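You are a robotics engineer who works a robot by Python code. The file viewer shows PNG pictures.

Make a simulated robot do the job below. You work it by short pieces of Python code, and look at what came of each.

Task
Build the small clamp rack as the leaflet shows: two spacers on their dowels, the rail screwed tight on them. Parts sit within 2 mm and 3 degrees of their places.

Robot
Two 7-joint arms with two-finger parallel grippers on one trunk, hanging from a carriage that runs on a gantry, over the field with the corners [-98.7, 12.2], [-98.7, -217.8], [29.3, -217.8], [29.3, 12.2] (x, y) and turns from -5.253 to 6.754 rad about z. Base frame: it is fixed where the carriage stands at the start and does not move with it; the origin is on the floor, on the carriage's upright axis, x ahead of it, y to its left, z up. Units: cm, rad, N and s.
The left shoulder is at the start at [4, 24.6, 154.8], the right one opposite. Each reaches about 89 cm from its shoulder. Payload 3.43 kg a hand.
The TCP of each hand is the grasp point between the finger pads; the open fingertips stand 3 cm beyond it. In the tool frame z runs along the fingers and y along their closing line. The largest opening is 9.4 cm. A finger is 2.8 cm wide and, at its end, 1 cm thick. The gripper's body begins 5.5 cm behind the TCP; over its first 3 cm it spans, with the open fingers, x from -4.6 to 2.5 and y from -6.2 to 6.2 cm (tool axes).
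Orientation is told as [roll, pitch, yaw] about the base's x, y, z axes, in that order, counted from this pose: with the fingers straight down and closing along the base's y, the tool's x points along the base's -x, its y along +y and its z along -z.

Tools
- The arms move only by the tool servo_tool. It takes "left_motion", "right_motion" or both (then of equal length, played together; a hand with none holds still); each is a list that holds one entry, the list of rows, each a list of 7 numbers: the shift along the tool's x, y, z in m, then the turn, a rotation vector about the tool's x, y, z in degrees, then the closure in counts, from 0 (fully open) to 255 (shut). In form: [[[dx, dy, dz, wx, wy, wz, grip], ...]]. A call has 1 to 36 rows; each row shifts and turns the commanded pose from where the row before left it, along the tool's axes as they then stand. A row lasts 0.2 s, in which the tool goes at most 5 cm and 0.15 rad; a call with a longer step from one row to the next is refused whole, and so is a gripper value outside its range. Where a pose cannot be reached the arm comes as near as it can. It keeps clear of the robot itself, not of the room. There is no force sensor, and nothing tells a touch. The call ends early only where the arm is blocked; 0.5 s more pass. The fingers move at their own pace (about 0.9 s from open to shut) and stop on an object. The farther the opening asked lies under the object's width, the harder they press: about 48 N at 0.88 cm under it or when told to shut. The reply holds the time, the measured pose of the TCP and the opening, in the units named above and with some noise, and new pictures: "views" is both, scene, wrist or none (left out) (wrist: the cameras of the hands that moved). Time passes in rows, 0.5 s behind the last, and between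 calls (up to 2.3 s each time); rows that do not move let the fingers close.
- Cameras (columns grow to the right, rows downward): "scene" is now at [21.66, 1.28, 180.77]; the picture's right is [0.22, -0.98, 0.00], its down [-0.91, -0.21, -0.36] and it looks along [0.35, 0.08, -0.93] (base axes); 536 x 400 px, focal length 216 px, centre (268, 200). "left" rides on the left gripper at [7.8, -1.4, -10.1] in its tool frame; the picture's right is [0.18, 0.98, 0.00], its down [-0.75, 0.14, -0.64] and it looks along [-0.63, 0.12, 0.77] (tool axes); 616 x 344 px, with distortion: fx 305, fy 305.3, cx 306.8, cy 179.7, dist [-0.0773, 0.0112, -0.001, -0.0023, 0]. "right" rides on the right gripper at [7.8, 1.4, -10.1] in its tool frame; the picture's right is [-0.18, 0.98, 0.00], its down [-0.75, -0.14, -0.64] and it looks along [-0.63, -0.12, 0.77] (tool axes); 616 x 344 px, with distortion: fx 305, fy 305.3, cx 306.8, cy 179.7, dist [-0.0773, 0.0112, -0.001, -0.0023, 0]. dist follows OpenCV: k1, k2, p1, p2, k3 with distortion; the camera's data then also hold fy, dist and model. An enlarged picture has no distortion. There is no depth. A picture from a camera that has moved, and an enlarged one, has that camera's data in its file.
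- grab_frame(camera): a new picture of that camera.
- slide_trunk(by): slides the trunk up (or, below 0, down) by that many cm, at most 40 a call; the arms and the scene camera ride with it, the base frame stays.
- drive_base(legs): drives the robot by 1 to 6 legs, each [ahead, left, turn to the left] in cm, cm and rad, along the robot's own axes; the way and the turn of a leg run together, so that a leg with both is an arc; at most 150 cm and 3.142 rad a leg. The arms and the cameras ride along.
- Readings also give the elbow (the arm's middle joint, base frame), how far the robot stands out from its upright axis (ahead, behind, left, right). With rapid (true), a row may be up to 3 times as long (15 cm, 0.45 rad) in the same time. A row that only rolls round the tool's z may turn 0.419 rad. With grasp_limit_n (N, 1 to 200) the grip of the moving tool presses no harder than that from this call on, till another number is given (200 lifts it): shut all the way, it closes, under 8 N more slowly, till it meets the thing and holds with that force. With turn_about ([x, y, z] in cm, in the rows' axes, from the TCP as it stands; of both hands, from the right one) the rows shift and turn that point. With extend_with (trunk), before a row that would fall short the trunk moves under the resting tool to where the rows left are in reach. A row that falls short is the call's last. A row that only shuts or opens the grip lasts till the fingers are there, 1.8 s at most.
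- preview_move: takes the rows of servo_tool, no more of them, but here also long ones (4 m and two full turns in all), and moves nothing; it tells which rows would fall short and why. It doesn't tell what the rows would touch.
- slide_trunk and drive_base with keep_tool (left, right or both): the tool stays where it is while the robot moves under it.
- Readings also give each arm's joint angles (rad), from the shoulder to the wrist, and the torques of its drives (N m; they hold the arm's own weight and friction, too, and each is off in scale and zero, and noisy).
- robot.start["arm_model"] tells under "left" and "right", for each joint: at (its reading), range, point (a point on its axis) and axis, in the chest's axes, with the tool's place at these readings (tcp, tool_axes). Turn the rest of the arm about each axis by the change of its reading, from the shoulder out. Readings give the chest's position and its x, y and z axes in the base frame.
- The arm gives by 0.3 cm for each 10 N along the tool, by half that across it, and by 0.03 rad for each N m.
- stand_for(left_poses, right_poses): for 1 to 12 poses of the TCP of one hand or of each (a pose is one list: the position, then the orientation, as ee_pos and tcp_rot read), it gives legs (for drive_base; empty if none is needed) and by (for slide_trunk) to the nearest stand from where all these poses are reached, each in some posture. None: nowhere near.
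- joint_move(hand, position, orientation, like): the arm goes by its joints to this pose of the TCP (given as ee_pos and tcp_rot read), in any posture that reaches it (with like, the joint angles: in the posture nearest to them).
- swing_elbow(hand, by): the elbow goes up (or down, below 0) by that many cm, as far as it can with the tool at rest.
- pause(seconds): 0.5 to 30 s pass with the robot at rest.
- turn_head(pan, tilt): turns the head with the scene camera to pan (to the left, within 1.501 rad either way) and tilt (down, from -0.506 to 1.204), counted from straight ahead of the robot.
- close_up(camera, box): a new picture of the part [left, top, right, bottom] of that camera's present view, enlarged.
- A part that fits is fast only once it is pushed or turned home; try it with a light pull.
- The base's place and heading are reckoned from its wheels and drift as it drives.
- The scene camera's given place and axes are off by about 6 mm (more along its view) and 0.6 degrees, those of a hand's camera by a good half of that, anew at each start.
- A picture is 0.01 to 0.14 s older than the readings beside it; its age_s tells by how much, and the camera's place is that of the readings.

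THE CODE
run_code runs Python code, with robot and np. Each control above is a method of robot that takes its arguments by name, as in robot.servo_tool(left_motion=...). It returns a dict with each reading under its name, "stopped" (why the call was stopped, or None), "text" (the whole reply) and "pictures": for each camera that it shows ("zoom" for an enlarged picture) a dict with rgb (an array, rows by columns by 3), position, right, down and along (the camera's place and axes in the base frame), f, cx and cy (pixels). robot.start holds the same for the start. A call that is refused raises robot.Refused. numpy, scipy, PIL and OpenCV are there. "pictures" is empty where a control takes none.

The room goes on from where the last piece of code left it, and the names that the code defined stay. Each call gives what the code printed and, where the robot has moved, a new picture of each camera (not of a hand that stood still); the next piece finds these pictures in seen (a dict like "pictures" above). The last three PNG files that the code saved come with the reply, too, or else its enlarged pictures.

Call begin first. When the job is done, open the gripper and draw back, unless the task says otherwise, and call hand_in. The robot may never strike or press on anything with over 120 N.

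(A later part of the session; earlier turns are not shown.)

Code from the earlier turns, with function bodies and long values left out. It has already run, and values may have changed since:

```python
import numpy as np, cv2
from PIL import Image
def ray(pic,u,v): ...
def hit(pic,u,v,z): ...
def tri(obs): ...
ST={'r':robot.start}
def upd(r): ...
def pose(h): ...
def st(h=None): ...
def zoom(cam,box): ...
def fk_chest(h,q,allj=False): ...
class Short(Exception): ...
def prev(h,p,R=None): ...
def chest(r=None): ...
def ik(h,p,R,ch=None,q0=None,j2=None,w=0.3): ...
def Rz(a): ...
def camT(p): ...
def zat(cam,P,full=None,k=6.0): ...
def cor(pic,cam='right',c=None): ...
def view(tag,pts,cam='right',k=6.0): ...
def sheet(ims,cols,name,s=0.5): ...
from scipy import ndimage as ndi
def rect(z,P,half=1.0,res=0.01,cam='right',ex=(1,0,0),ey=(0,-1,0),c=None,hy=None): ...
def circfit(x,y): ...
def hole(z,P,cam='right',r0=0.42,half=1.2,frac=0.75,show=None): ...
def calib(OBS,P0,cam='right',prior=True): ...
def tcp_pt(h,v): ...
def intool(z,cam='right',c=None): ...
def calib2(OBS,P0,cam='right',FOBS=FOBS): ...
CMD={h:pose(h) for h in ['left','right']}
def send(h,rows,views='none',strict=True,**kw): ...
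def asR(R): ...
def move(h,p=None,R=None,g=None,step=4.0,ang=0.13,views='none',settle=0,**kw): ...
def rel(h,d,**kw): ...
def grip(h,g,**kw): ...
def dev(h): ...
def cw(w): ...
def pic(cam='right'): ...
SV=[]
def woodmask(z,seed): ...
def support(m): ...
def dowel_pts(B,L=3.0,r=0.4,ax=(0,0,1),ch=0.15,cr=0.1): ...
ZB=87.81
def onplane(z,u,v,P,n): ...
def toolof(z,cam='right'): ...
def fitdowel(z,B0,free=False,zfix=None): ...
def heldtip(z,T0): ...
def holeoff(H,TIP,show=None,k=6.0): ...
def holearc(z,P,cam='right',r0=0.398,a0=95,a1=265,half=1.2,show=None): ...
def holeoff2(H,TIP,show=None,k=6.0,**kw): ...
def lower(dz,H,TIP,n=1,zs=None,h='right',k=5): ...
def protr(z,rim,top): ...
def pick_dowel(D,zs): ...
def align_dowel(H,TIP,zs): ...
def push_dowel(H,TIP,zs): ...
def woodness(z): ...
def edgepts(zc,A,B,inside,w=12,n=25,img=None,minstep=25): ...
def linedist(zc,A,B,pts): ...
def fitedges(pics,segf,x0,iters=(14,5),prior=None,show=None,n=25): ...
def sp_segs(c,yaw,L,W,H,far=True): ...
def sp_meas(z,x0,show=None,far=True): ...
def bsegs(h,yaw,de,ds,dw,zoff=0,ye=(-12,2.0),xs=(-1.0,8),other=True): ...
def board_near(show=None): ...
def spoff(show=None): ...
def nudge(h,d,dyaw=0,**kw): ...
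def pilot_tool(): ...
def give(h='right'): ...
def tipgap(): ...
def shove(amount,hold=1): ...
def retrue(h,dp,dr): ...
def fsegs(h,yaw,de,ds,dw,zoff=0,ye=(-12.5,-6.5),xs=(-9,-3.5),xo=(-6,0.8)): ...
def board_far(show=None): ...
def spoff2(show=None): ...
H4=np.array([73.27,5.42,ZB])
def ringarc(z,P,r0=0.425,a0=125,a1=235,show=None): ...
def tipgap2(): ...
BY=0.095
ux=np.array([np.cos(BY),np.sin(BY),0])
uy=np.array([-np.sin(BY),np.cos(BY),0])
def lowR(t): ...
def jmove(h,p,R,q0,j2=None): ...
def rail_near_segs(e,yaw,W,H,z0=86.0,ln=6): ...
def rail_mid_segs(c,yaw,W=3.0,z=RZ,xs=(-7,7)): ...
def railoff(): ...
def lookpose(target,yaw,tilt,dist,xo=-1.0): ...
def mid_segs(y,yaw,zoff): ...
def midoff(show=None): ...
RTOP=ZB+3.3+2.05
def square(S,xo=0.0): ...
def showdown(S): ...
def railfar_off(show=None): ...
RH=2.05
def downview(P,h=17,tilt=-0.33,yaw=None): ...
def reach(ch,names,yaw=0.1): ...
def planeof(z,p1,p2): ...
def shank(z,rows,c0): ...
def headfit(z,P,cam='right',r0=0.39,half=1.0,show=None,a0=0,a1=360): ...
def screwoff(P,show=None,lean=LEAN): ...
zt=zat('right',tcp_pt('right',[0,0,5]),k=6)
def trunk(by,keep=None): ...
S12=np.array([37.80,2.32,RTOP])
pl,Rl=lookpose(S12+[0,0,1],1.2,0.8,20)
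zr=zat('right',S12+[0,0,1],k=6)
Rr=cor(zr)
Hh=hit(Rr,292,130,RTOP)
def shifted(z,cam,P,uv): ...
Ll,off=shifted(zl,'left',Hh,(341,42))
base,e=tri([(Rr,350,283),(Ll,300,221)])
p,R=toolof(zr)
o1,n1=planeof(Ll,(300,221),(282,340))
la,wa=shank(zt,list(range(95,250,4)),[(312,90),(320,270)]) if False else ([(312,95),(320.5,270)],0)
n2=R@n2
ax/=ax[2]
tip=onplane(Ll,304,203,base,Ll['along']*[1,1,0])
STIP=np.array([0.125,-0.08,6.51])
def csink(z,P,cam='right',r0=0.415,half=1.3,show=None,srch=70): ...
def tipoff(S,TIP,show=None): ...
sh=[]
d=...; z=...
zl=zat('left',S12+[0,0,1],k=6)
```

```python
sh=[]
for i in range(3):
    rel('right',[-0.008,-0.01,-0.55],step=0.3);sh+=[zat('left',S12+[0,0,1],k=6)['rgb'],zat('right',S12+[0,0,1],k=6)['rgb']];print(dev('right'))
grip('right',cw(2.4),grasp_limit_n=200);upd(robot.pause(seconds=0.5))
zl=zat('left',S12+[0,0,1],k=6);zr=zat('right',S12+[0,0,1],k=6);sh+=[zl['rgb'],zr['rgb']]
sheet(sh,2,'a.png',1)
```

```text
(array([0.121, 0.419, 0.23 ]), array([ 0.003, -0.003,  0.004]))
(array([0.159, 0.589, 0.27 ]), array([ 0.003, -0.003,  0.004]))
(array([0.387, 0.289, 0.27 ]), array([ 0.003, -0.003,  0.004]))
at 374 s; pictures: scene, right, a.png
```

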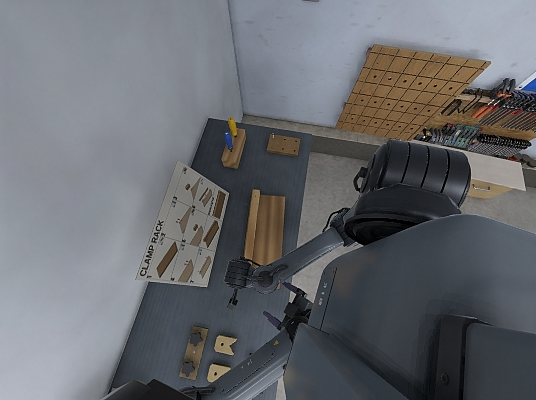

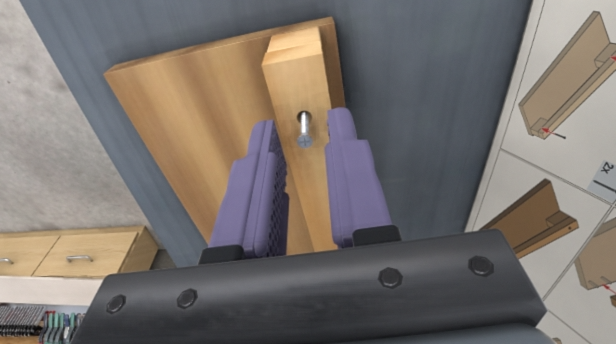

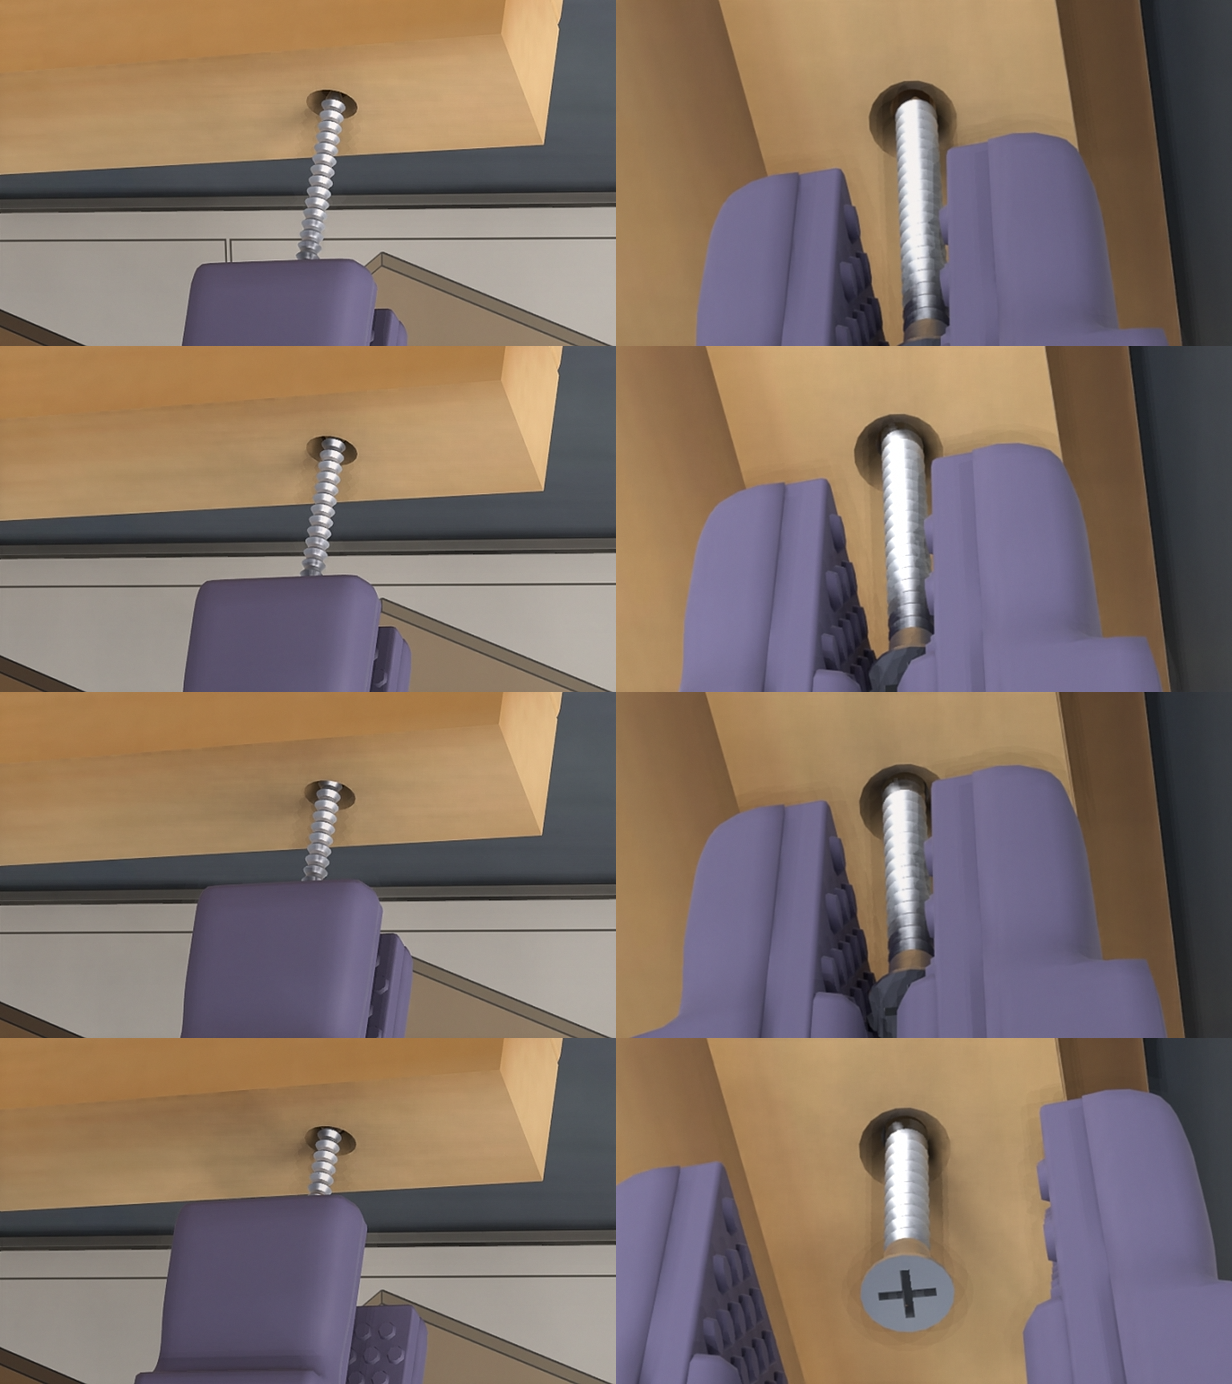

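```python
rel('right',[0,0,5],step=2,settle=1);zl=zat('left',S12+[0,0,1],k=6);Image.fromarray(zl['rgb']).save('b.png');ZL12=zl
retrue('right',[0.25,0.3,0.25],[0.004,0,0.004])
move('right',[70,2,103],[0,0,BY]);move('right',[95,2,102],[0,0,BY])
# left hand is at z 107 over the bench edge; it rides down with the trunk
trunk(-12,'right');st()
SC2=hit(cor(SV[2]),322,148,91.2);print(SC2)
move('right',SC2+[-1.5,0,8],[0,0,BY],settle=1);st('right');sa=zat('right',SC2-[0,0,1.2],k=6)
sh=[];print(headfit(sa,SC2,show=sh));sheet([sa['rgb']]+sh,2,'a.png',1)
```

```text
trunk [ 0.01  0.04 -6.6 ] (array([-0.11, -0.48,  0.11]), array([-0.003, -0.002, -0.006]))
left [32.17, -11.41, 100.88] [0.001, -0.805, 1.207] w 9.38 q [0.656, 0.065, -2.234, 2.016, -0.56, -2.011, 2.615] tq [5.96, -6.18, 3.86, 5.68, 0.3, -0.44, 0.01] el [8.49, 5.0, 119.89]
right [94.89, 1.52, 102.11] [-0.003, -0.002, 0.089] w 2.39 q [0.166, 0.288, 0.651, 1.456, 0.553, -1.799, 0.056] tq [14.48, 14.35, 1.69, 10.37, -0.15, 0.19, -0.12] el [65.53, -17.57, 116.62]
t 380.8 base [27.68, -22.7, 1.381] chest [27.93, -22.36, 147.97]
[107.362   3.946  91.2  ]
right [105.77, 3.7, 99.34] [-0.002, 0.0, 0.091] w 2.39 q [0.499, 0.494, 0.752, 0.82, 0.396, -1.503, 0.024] tq [18.33, 18.18, 0.48, 10.72, 0.1, 0.14, -0.1] el [73.29, -10.93, 124.05]
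t 382.1 base [27.68, -22.7, 1.381] chest [27.93, -22.36, 147.98]
(array([107.379,   3.989,  91.2  ]), np.float64(0.39689395645296843), np.float64(0.004077719811694038), 43)
at 382 s; pictures: scene, right, left, b.png, a.png
```

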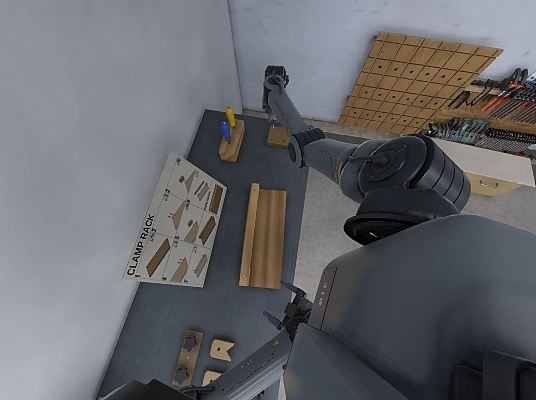

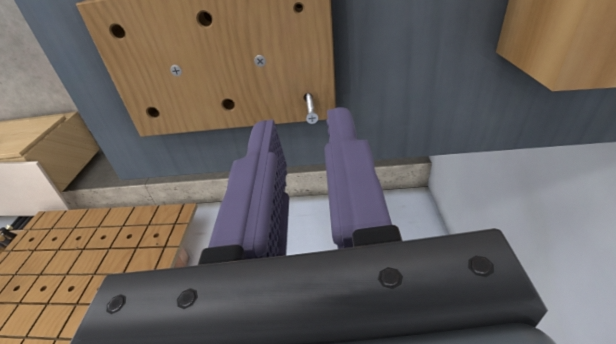

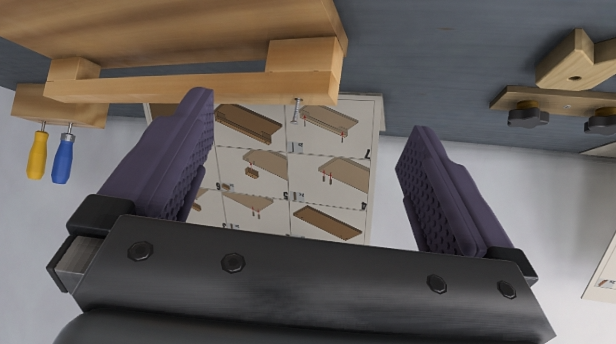

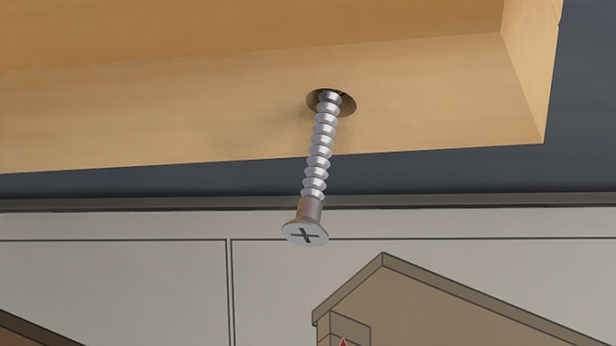

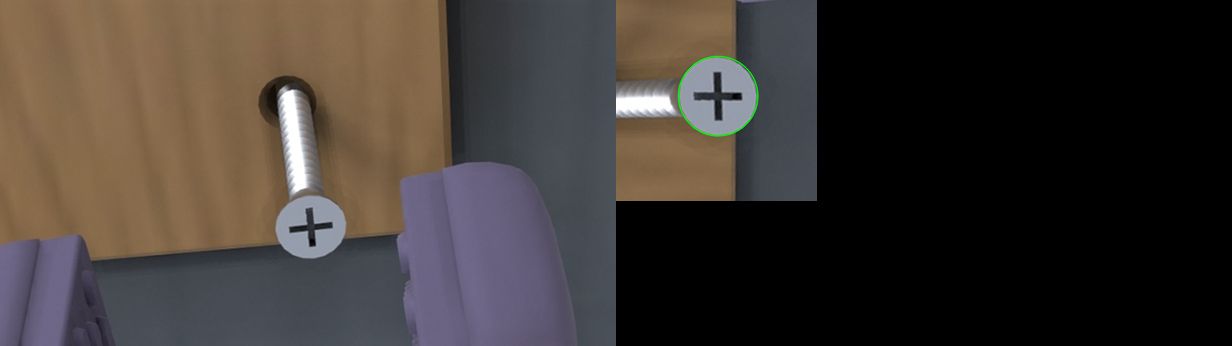

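```python
def headheight(zl,hole_uv,head_uv,S):
    Ll,off=shifted(zl,'left',S,hole_uv);q=onplane(Ll,*head_uv,S,Ll['along']*[1,1,0]);return q-S
print('screw 1 head above rail',headheight(ZL12,(331,102),(305,235),S12))
trunk(-3.5,'right')
SC2=headfit(sa,SC2)[0];ho=hit(cor(sa),287,101,88.08);print(SC2-ho)
def pick_screw(SC,sh):
    move('right',SC+[0,-0.2,8],[0,0,BY]);rel('right',[0,0,-2.5],settle=1)
    d,z=screwoff(SC);assert np.hypot(*d[:2])<0.7
    rel('right',[0.7*d[0],0.7*d[1],d[2]+3.7],settle=1);d,z=screwoff(SC);assert np.hypot(*d[:2])<0.35
    rel('right',[0.55*d[0],0.55*d[1],d[2]+2.15],settle=1);d,z=screwoff(SC)
    for i in range(4):
        if abs(d[1])<0.06: break
        rel('right',[0.3*d[0],0.5*d[1],0],settle=1);d,z=screwoff(SC)
    sh.append(z['rgb']);p,R=toolof(z);T=R.T@(headfit(z,SC)[0]-p)
    r=grip('right',255,grasp_limit_n=15);print('w',r['right_grip_width']);sh.append(zat('right',tcp_pt('right',[0,0,4]),k=5)['rgb'])
    rel('right',[0,0,2.5],step=0.7);rel('right',[0,0,4],step=1.5,settle=1);zt=zat('right',tcp_pt('right',[0,0,5]),k=6);sh.append(zt['rgb']);st('right');return T,zt
sh=[];T2,zt2=pick_screw(SC2,sh);sheet(sh,2,'a.png',1)
```

```text
screw 1 head above rail [ 0.114 -0.029  2.306]
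trunk [ 0.01  0.04 -3.52] (array([-0.082, -0.346,  0.13 ]), array([-0.002, -0.001, -0.004]))
[0.074 0.243 3.12 ]
head [107.447   3.934  91.2  ] r 0.395 e 0.005 45 off [ 0.016  0.182 -5.532] tool [-0.093  0.371  5.531]
head [107.373   4.001  91.2  ] r 0.400 e 0.004 35 off [ 0.072  0.212 -3.553] tool [-0.153  0.392  3.552]
head [108.065   4.25   91.2  ] r 0.346 e 0.024 22 off [ 0.571  0.352 -2.244] tool [-0.66   0.483  2.244]
head [107.458   4.057  91.2  ] r 0.411 e 0.003 29 off [-0.059 -0.024 -2.307] tool [-0.001  0.163  2.306]
w 0.65
right [107.51, 3.76, 99.91] [-0.003, -0.001, 0.091] w 0.65 q [0.529, 0.546, 0.716, 0.838, 0.394, -1.58, 0.028] tq [19.25, 19.94, 0.3, 9.6, -0.06, 0.03, -0.1] el [75.14, -10.98, 121.71]
t 391.2 base [27.69, -22.7, 1.381] chest [27.94, -22.32, 144.46]
at 391 s; pictures: scene, right, left, a.png
```

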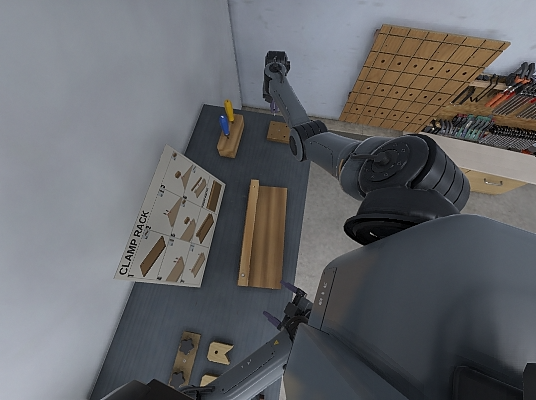

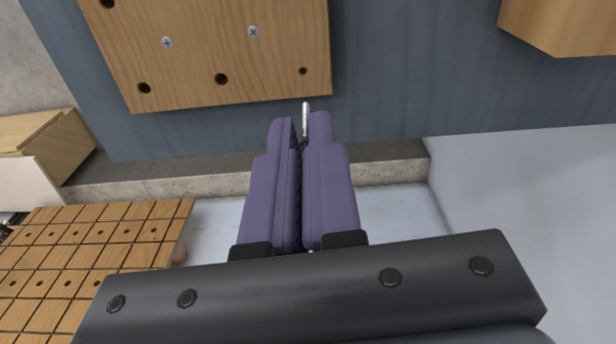

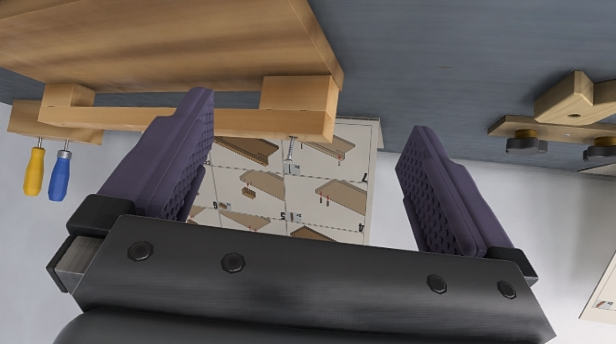

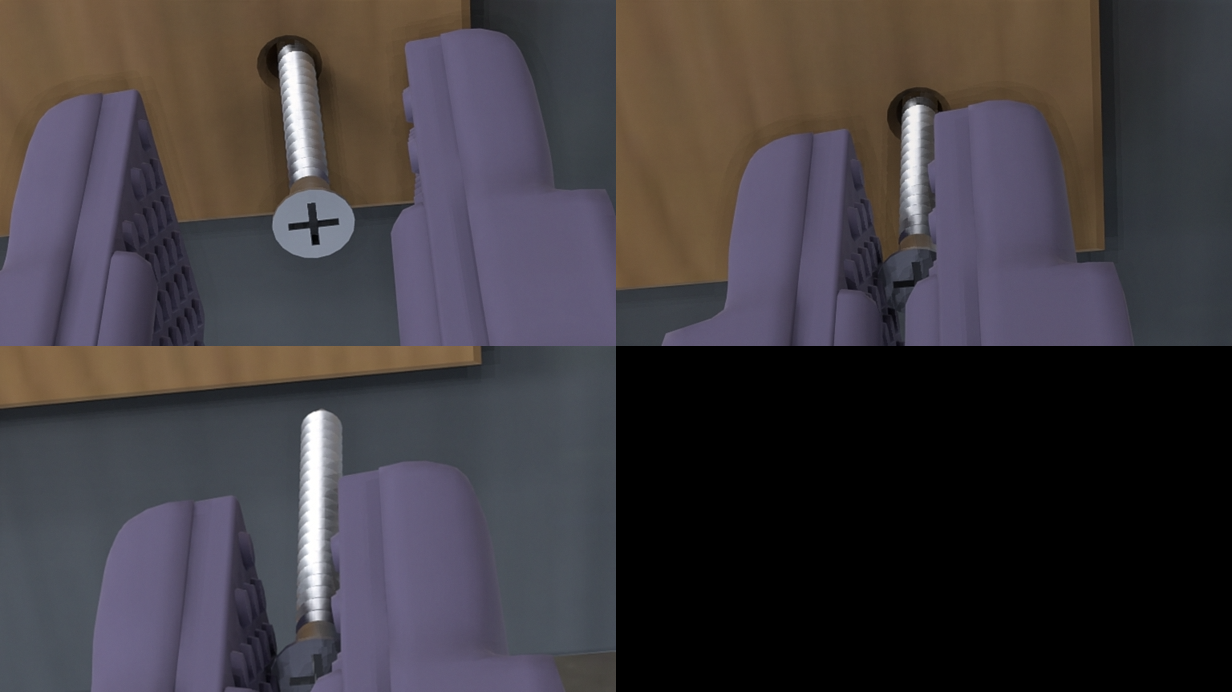

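```python
STIP2=hit(intool(zt2),322,64,6.72);print(STIP2,hit(intool(zt),312,74,6.51))
move('right',[99,3,101],[0,0,BY]);trunk(6,'right');move('right',[90,3,103],[0,0,BY]);trunk(4.3,'right');st()
S34=np.array([71.1,5.5,RTOP])
move('right',S34+[0,0,6.7+4],[0,0,BY]);rel('right',[0,0,-1.8],settle=1)
sh=[];d,z=tipoff(S34,STIP2,sh);assert np.hypot(*d[:2])<0.8
rel('right',[0.8*d[0],0.8*d[1],d[2]+1.2],settle=1);d,z=tipoff(S34,STIP2,sh)
rel('right',[0.6*d[0],0.6*d[1],d[2]+0.4],settle=1);d,z=tipoff(S34,STIP2,sh)
for i in range(4):
    if np.hypot(*d[:2])<0.08: break
    rel('right',[0.55*d[0],0.55*d[1],-0.02],settle=1);d,z=tipoff(S34,STIP2)
zl=zat('left',S34+[0,0,1],k=6)
sheet(sh,3,'b.png',1);sheet([zl['rgb'],z['rgb']],2,'a.png',1)
```

```text
[0.195 0.063 6.72 ] [ 0.143 -0.078  6.51 ]
trunk [-0.03 -0.02  5.81] (array([-0.32, -0.44, -0.23]), array([-0.003, -0.001, -0.003]))
trunk [ 0.08 -0.01  4.41] (array([-0.23, -0.29, -0.22]), array([-0.005, -0.002, -0.005]))
left [32.22, -11.43, 107.59] [0.001, -0.805, 1.207] w 9.38 q [0.654, 0.065, -2.232, 2.014, -0.564, -2.011, 2.618] tq [5.83, -5.7, 4.38, 6.24, 0.27, -0.62, -0.07] el [8.34, 5.0, 126.67]
right [89.77, 2.71, 102.78] [-0.005, -0.002, 0.09] w 0.65 q [0.129, 0.161, 0.611, 1.445, 0.623, -1.66, 0.044] tq [13.42, 12.84, 0.97, 10.68, 0.15, -0.01, -0.06] el [61.35, -18.04, 122.02]
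t 396.0 base [27.69, -22.7, 1.381] chest [28.02, -22.35, 154.69]
csink [71.175  5.615 93.16 ] 1.39 off [ 0.255 -0.119 -1.98 ] cam-cmd [ 0.003  0.201 -0.199]
csink [71.185  5.43  93.16 ] 1.41 off [ 0.167  0.054 -1.304] cam-cmd [-0.107 -0.057 -0.095]
csink [71.21   5.345 93.16 ] 1.05 off [ 0.188  0.234 -0.199] cam-cmd [-0.197 -0.343 -0.296]
csink [71.15  5.51 93.16] 1.14 off [ 0.062  0.098 -0.295] cam-cmd [-0.241 -0.177 -0.18 ]
csink [71.055  5.485 93.16 ] 1.15 off [-0.119  0.051 -0.18 ] cam-cmd [-0.184 -0.201 -0.275]
csink [71.09  5.43 93.16] 1.12 off [-0.005  0.066 -0.186] cam-cmd [-0.186 -0.308 -0.25 ]
at 401 s; pictures: scene, right, left, b.png, a.png
```

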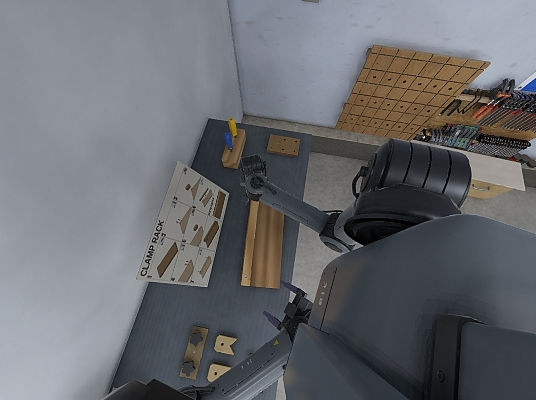

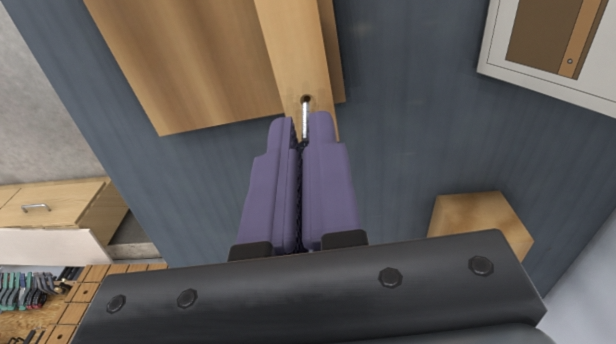

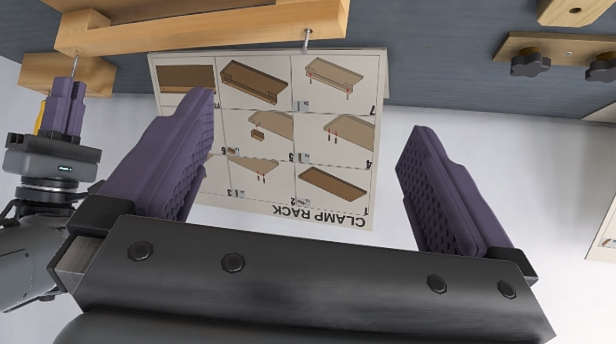

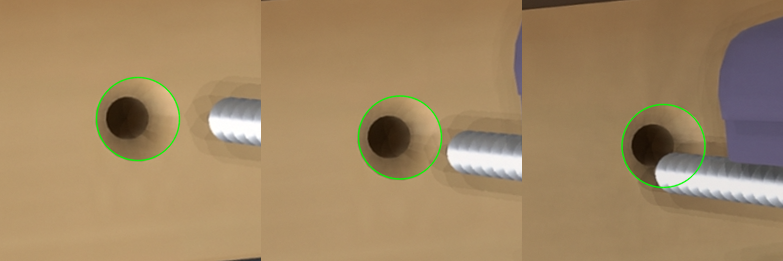

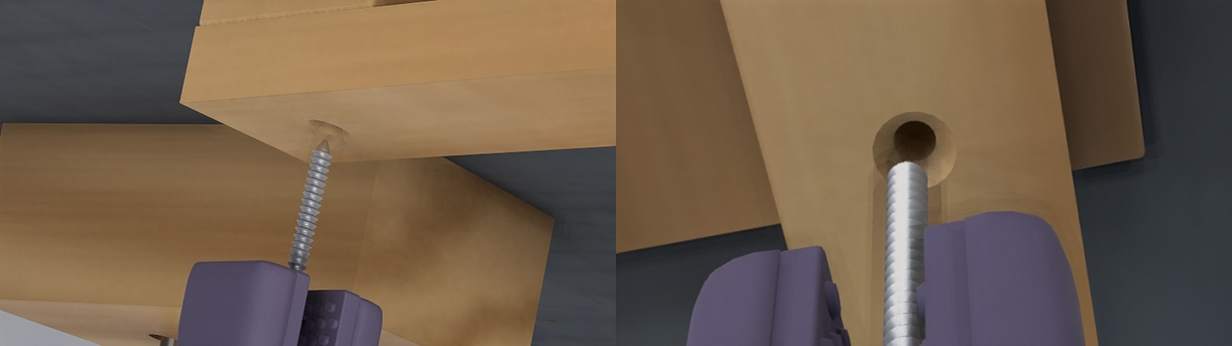

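```python
sh=[]
rel('right',[0,0.04,-0.55],step=0.3);sh+=[zat('left',S34+[0,0,1],k=6)['rgb'],zat('right',S34+[0,0,1],k=6)['rgb']]
rel('right',[-0.03,0.02,-0.9],step=0.3);sh+=[zat('left',S34+[0,0,1],k=6)['rgb'],zat('right',S34+[0,0,1],k=6)['rgb']];print(dev('right'))
grip('right',cw(2.4),grasp_limit_n=200);upd(robot.pause(seconds=0.5))
rel('right',[0,0,3],step=2,settle=1)
zl=zat('left',S34+[0,0,1],k=6);zr=zat('right',S34+[0,0,1],k=6);sh+=[zl['rgb'],zr['rgb']];ZL34=zl
sheet(sh,2,'a.png',1)
```

```text
(array([-0.287, -0.128, -0.395]), array([-0.004,  0.001, -0.007]))
at 405 s; pictures: scene, right, a.png
```

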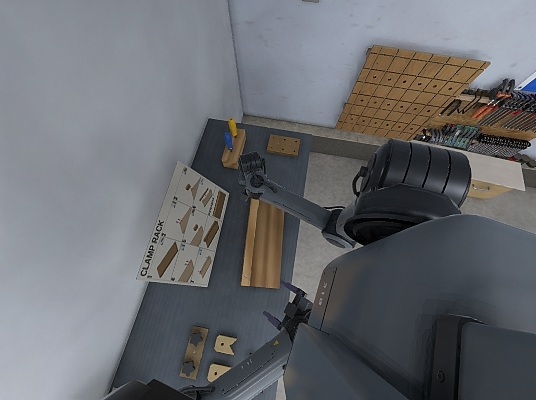

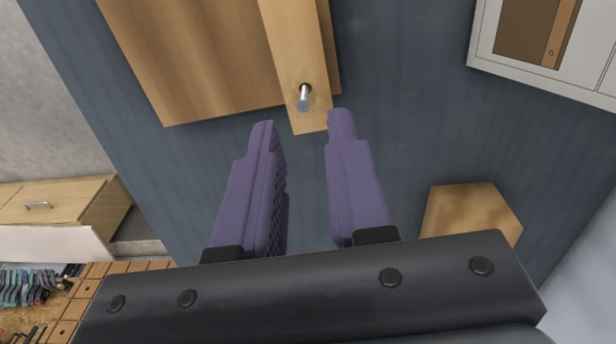

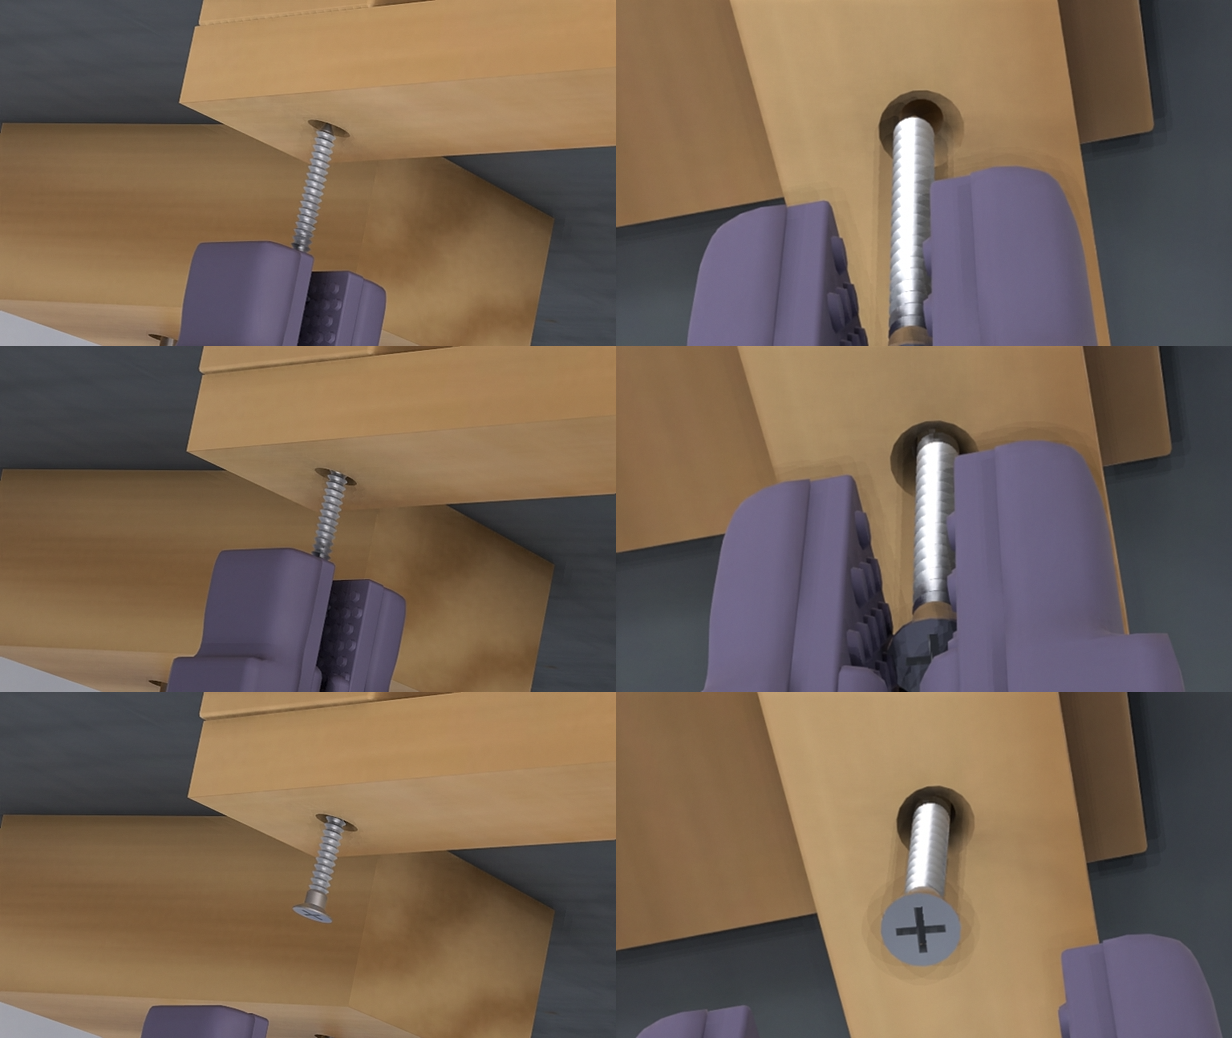

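```python
print('screw 2 head',headheight(ZL34,(336,131),(312,222),S34))
def railfar_off(show=None):
    f=pic();z=zat('right',S34-1*ux+1.5*uy-[0,0,3],f,k=3);z2=zat('right',H4-10*uy,f,k=3);z3=zat('right',S34+1.0*ux,f,k=4.0)
    def segs(x):
        a=np.array([np.cos(x[2]),np.sin(x[2]),0]);b=np.array([-a[1],a[0],0]);h=np.array([x[0],x[1],ZB+x[3]])
        return [(h+a*3.17-b*12.8,h+a*3.17-b*7,-a),(h+b*2.5-a*5,h+b*2.5+a*2.5,-b),(h-b*13.49-a*5,h-b*13.49+a*2.7,b)]
    x,e,n=fitedges([cor(f),cor(z),cor(z2)],segs,[*S34[:2],BY,0],iters=(7,4),show=show)
    a=np.array([np.cos(x[2]),np.sin(x[2]),0]);b=np.array([-a[1],a[0],0]);h=np.array([x[0],x[1],ZB+x[3]+3.3+RH])
    def rs(y): 
        c=h+a*y[0]+b*y[1];return [(c+a*3.15-b*1.2,c+a*3.15+b*0.8,-a),(c-b*1.5+a*1.2,c-b*1.5+a*2.9,b),(c+b*1.5+a*1.2,c+b*1.5+a*2.9,-b)]
    y,e2,n2=fitedges([cor(z3)],rs,[0,0],iters=(22,5),show=show)
    print('board',x,'%.2f'%e,n,'rail off (along, side)',y,'%.2f'%e2,n2);return y,z3,h
sh=[];y,z3,h=railfar_off(sh);sheet([sh[0],sh[1],sh[3],zat('left',S12+[0,0,1],k=6)['rgb']],2,'a.png',1)
```

```text
screw 2 head [ 0.133 -0.033  2.407]
board [71.117  5.479  0.097  0.064] 0.15 [25, 21, 25, 0, 21, 0, 25, 0, 20] rail off (along, side) [-0.018  0.148] 0.16 [25, 25, 8]
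at 405 s; pictures: a.png
```

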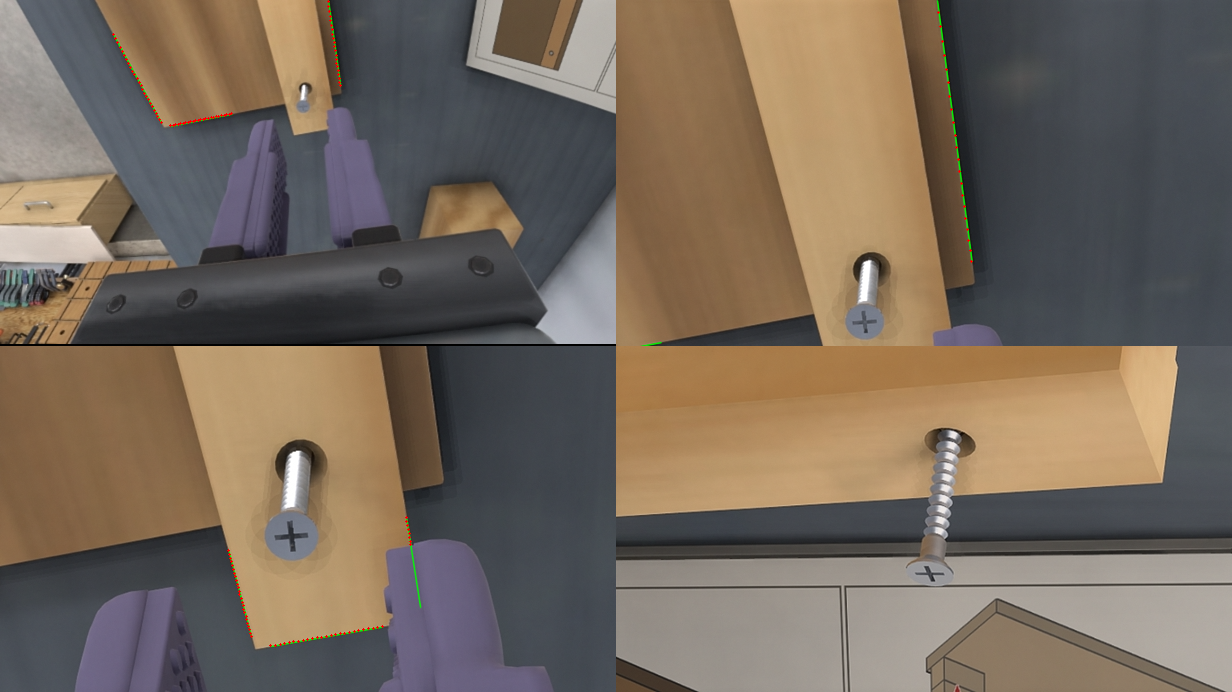

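```python
retrue('right',[-0.2,-0.2,-0.25],[-0.004,0,-0.006])
move('right',g=cw(5.0));grip('right',cw(5.0))
move('right',S34-0.4*uy+[0,0,5],[0,0,BY]);rel('right',[0,0,-3.55],step=1.5,settle=1)
def railfar_off(show=None):
    f=pic();z=zat('right',S34-3*ux+1.5*uy-[0,0,3],f,k=3);z2=zat('right',H4-10*uy,f,k=3);z3=zat('right',S34+1.0*ux,f,k=3.0)
    def segs(x):
        a=np.array([np.cos(x[2]),np.sin(x[2]),0]);b=np.array([-a[1],a[0],0]);h=np.array([x[0],x[1],ZB+x[3]])
        return [(h+a*3.17-b*12.8,h+a*3.17-b*9,-a),(h+b*2.5-a*5,h+b*2.5-a*0.0,-b),(h-b*13.49-a*5,h-b*13.49+a*2.7,b)]
    x,e,n=fitedges([cor(f),cor(z),cor(z2)],segs,[*S34[:2],BY,0],iters=(7,4),show=show)
    a=np.array([np.cos(x[2]),np.sin(x[2]),0]);b=np.array([-a[1],a[0],0]);h=np.array([x[0],x[1],ZB+x[3]+3.3+RH])
    def rs(y): 
        c=h+a*y[0]+b*y[1];return [(c+a*3.15-b*1.3,c+a*3.15-b*0.5,-a),(c-b*1.5+a*0.5,c-b*1.5+a*2.9,b)]
    y,e2,n2=fitedges([cor(z3)],rs,[0,0.1],iters=(16,5),show=show);p,R=toolof(f)
    print('board',x,'%.2f'%e,n,'rail off (along, side)',y,'%.2f'%e2,n2,'hand side %.3f'%((p-h)@b),'z %.2f'%(p[2]-h[2]),'w',ST['r']['right_grip_width']);return y,(p-h)@b
sh=[];y,hs=railfar_off(sh);sheet(sh,2,'a.png',1)
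```

```text
board [71.101  5.47   0.098  0.074] 0.17 [25, 25, 25, 0, 25, 0, 25, 0, 18] rail off (along, side) [-0.042  0.155] 0.02 [25, 25] hand side -0.268 z 1.57 w 5.05
at 408 s; pictures: scene, right, a.png
```

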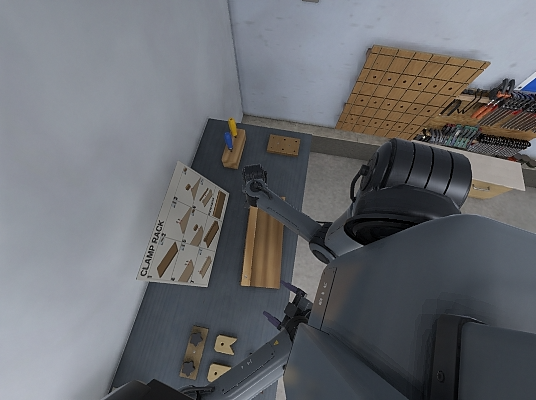

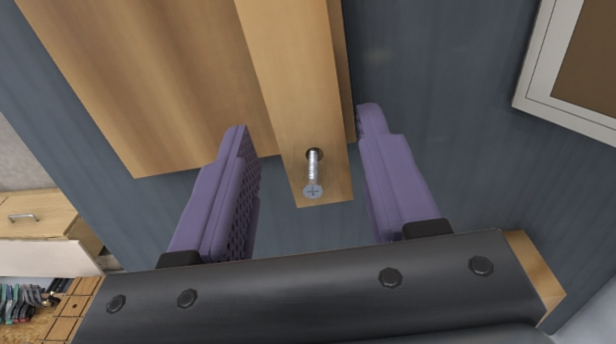

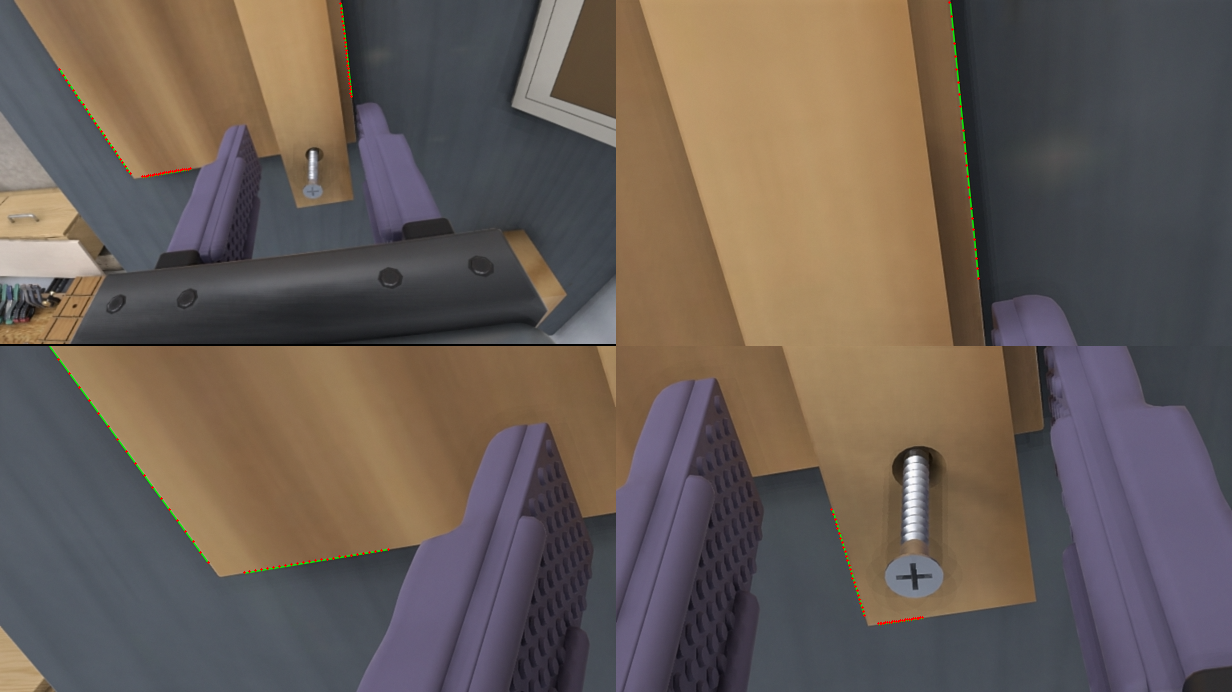

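```python
for w in (4.05,3.72,3.62,3.55,3.48,3.41,3.34):
    grip('right',cw(w));upd(robot.pause(seconds=0.5));y,hs=railfar_off()
    if y[1]<0.03: break
grip('right',cw(5.0));sh=[];y,hs=railfar_off(sh)
rel('right',[0,0,7],step=2,settle=1)
zl=zat('left',S34+[0,0,1],k=6);zr=zat('right',S34+[0,0,1],k=6);sheet([zl['rgb'],zr['rgb'],sh[3],zat('left',S12+[0,0,1],k=6)['rgb']],2,'a.png',1)
```

```text
board [71.105  5.465  0.098  0.079] 0.17 [25, 25, 25, 0, 25, 0, 25, 0, 18] rail off (along, side) [-0.042  0.156] 0.03 [25, 25] hand side -0.274 z 1.57 w 4.03
board [71.101  5.466  0.099  0.073] 0.18 [25, 25, 25, 0, 25, 0, 25, 0, 18] rail off (along, side) [-0.04   0.087] 0.03 [25, 25] hand side -0.276 z 1.56 w 3.76
board [71.102  5.465  0.099  0.072] 0.18 [25, 25, 25, 0, 25, 0, 25, 0, 18] rail off (along, side) [-0.042  0.074] 0.01 [25, 25] hand side -0.276 z 1.56 w 3.66
board [71.1    5.466  0.099  0.072] 0.17 [25, 25, 25, 0, 25, 0, 25, 0, 18] rail off (along, side) [-0.043  0.024] 0.01 [25, 25] hand side -0.276 z 1.56 w 3.55
board [71.098  5.467  0.099  0.072] 0.17 [25, 25, 25, 0, 25, 0, 25, 0, 18] rail off (along, side) [-0.042  0.022] 0.01 [25, 25] hand side -0.277 z 1.56 w 5.04
at 416 s; pictures: scene, right, a.png
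```

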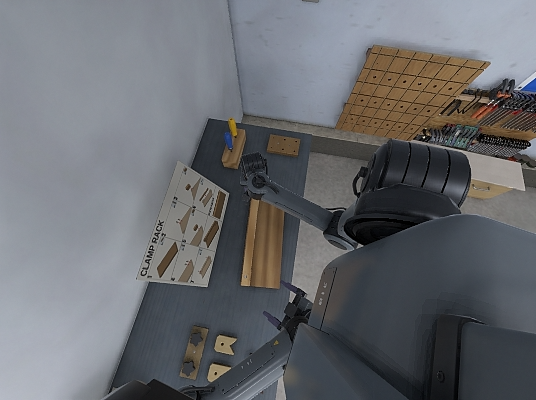

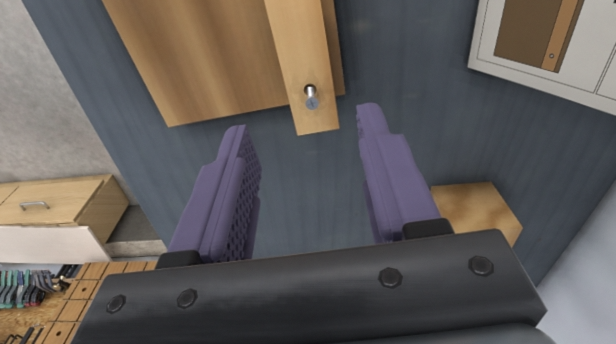

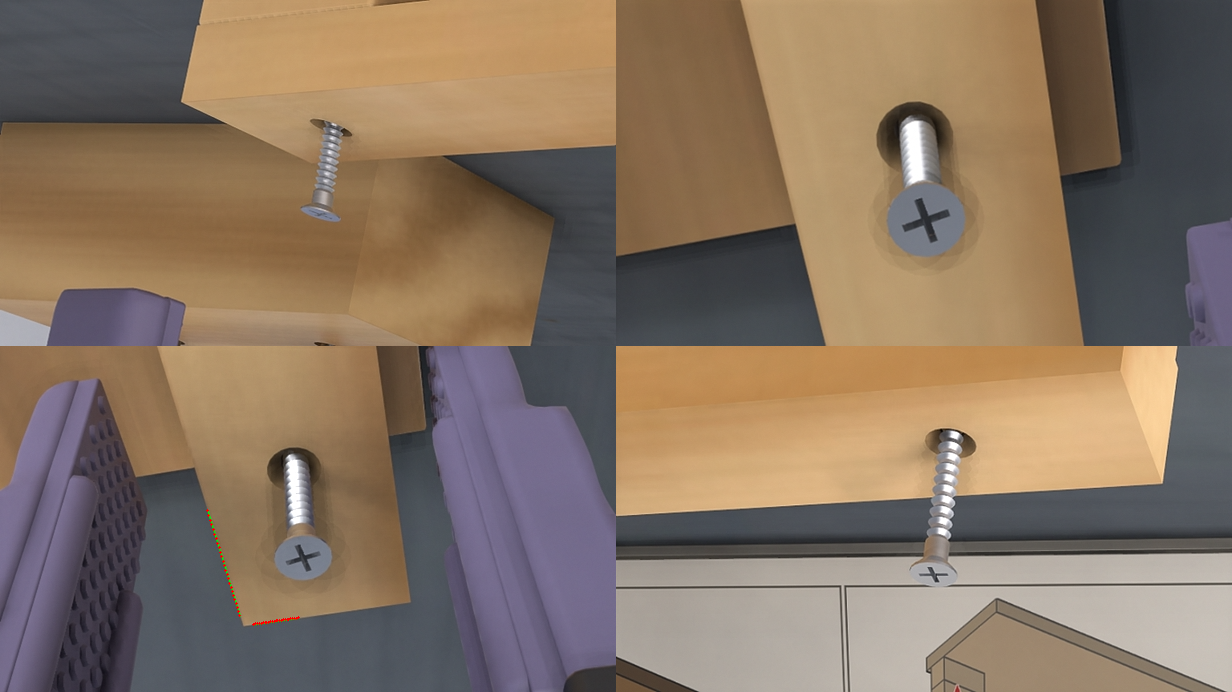

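```python
Hh=hit(cor(zr),298,137,RTOP);Ll,off=shifted(zl,'left',Hh,(331,128));print(tri([(cor(zr),310,219),(Ll,321,213)])[0]-Hh)
move('right',[80,8,104],[0,0,BY])
pl,Rl=lookpose([95,21.6,100],0.75,0.5,17,xo=-3);print(pl);r=prev('right',pl,Rl)
```

```text
[-0.093  0.094  2.176]
[ 87.11   14.25  113.481]
every row is in reach
at 417 s; pictures: scene, right
```

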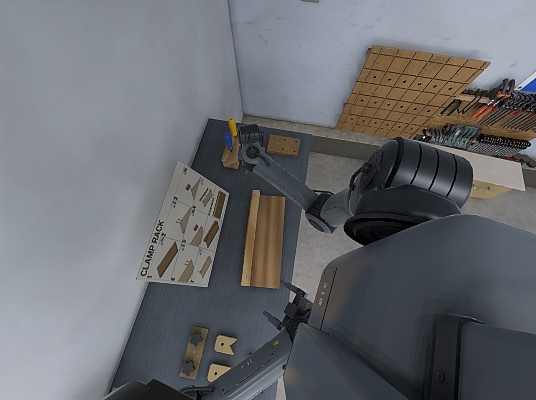

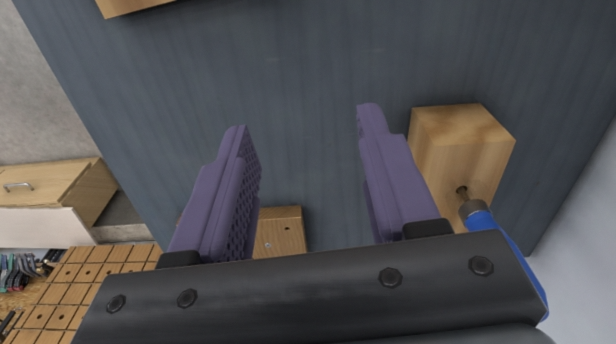

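```python
pl,Rl=lookpose([95,21.6,101],0.9,0.75,17,xo=-3);print(pl,pl+Rl@[0,0,3]);r=prev('right',pl,Rl)
assert 'every row' in r['text']
move('right',pl,Rl,g=0,settle=1);st('right');fD=pic()
zd=zat('right',[92.5,21.6,101],fD,k=1.7);zd2=zat('right',[92.5,21.6,96.5],fD,k=6)
sheet([zd['rgb'][::-1,::-1],zd2['rgb'][::-1,::-1]],2,'a.png',1)
```

```text
[ 86.432  10.803 111.394] [ 87.704  12.405 109.199]
every row is in reach
right [86.39, 10.73, 111.49] [-0.004, -0.75, 0.904] w 9.33 q [-0.051, -0.129, 0.735, 1.904, -0.262, -1.037, -0.01] tq [9.53, 6.48, 0.47, 11.13, 0.03, 1.04, -0.04] el [50.72, -21.89, 120.91]
t 420.2 base [27.68, -22.7, 1.381] chest [27.98, -22.34, 154.79]
at 420 s; pictures: scene, right, a.png
```

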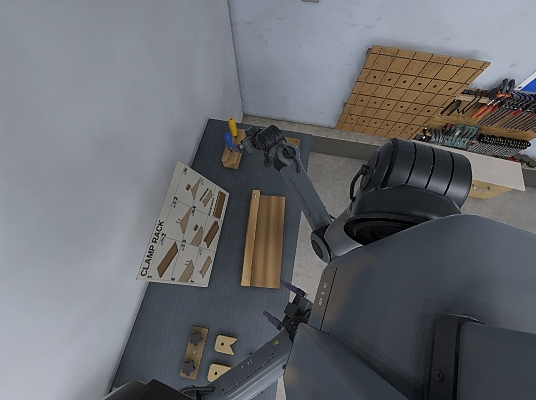

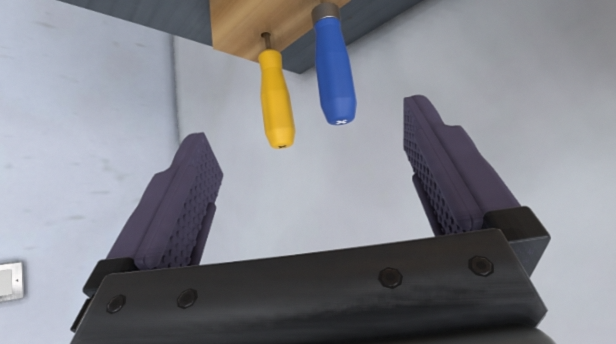

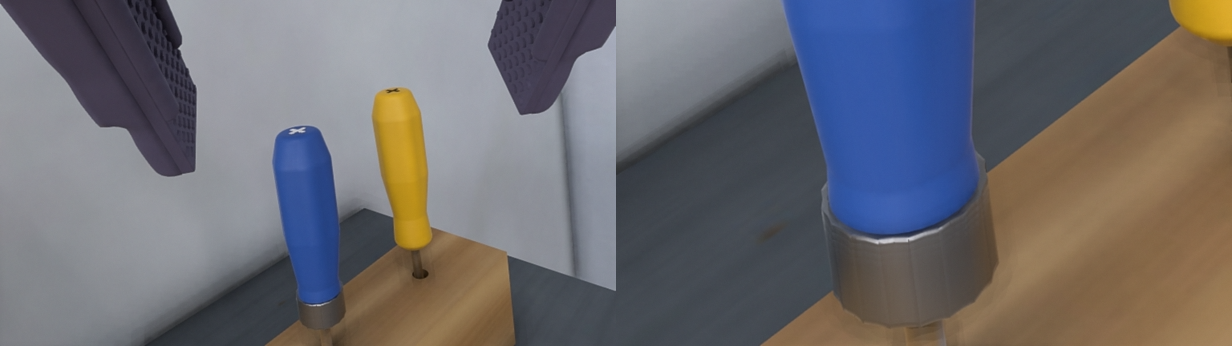

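```python
zd3=zat('right',[92.5,21.6,105.5],fD,k=6)
move('right',[86,14,114],[0,0,0.4]);move('right',[88,20.5,114],[0,0,0.1],settle=1);st('right');fE=pic()
ze=zat('right',[92.5,21.6,100],fE,k=2.5);ze2=zat('right',[92.5,21.6,105.5],fE,k=6)
sheet([zd3['rgb'],ze['rgb'],ze2['rgb']],2,'a.png',1)
```

```text
right [87.99, 20.78, 114.15] [0.001, -0.004, 0.104] w 9.33 q [0.492, 0.271, 0.333, 1.255, 0.279, -1.813, 0.586] tq [23.35, 10.42, 1.66, 10.59, -0.1, 0.19, -0.16] el [66.17, -7.71, 127.69]
t 423.9 base [27.69, -22.7, 1.381] chest [27.99, -22.35, 154.79]
at 424 s; pictures: scene, right, a.png
```

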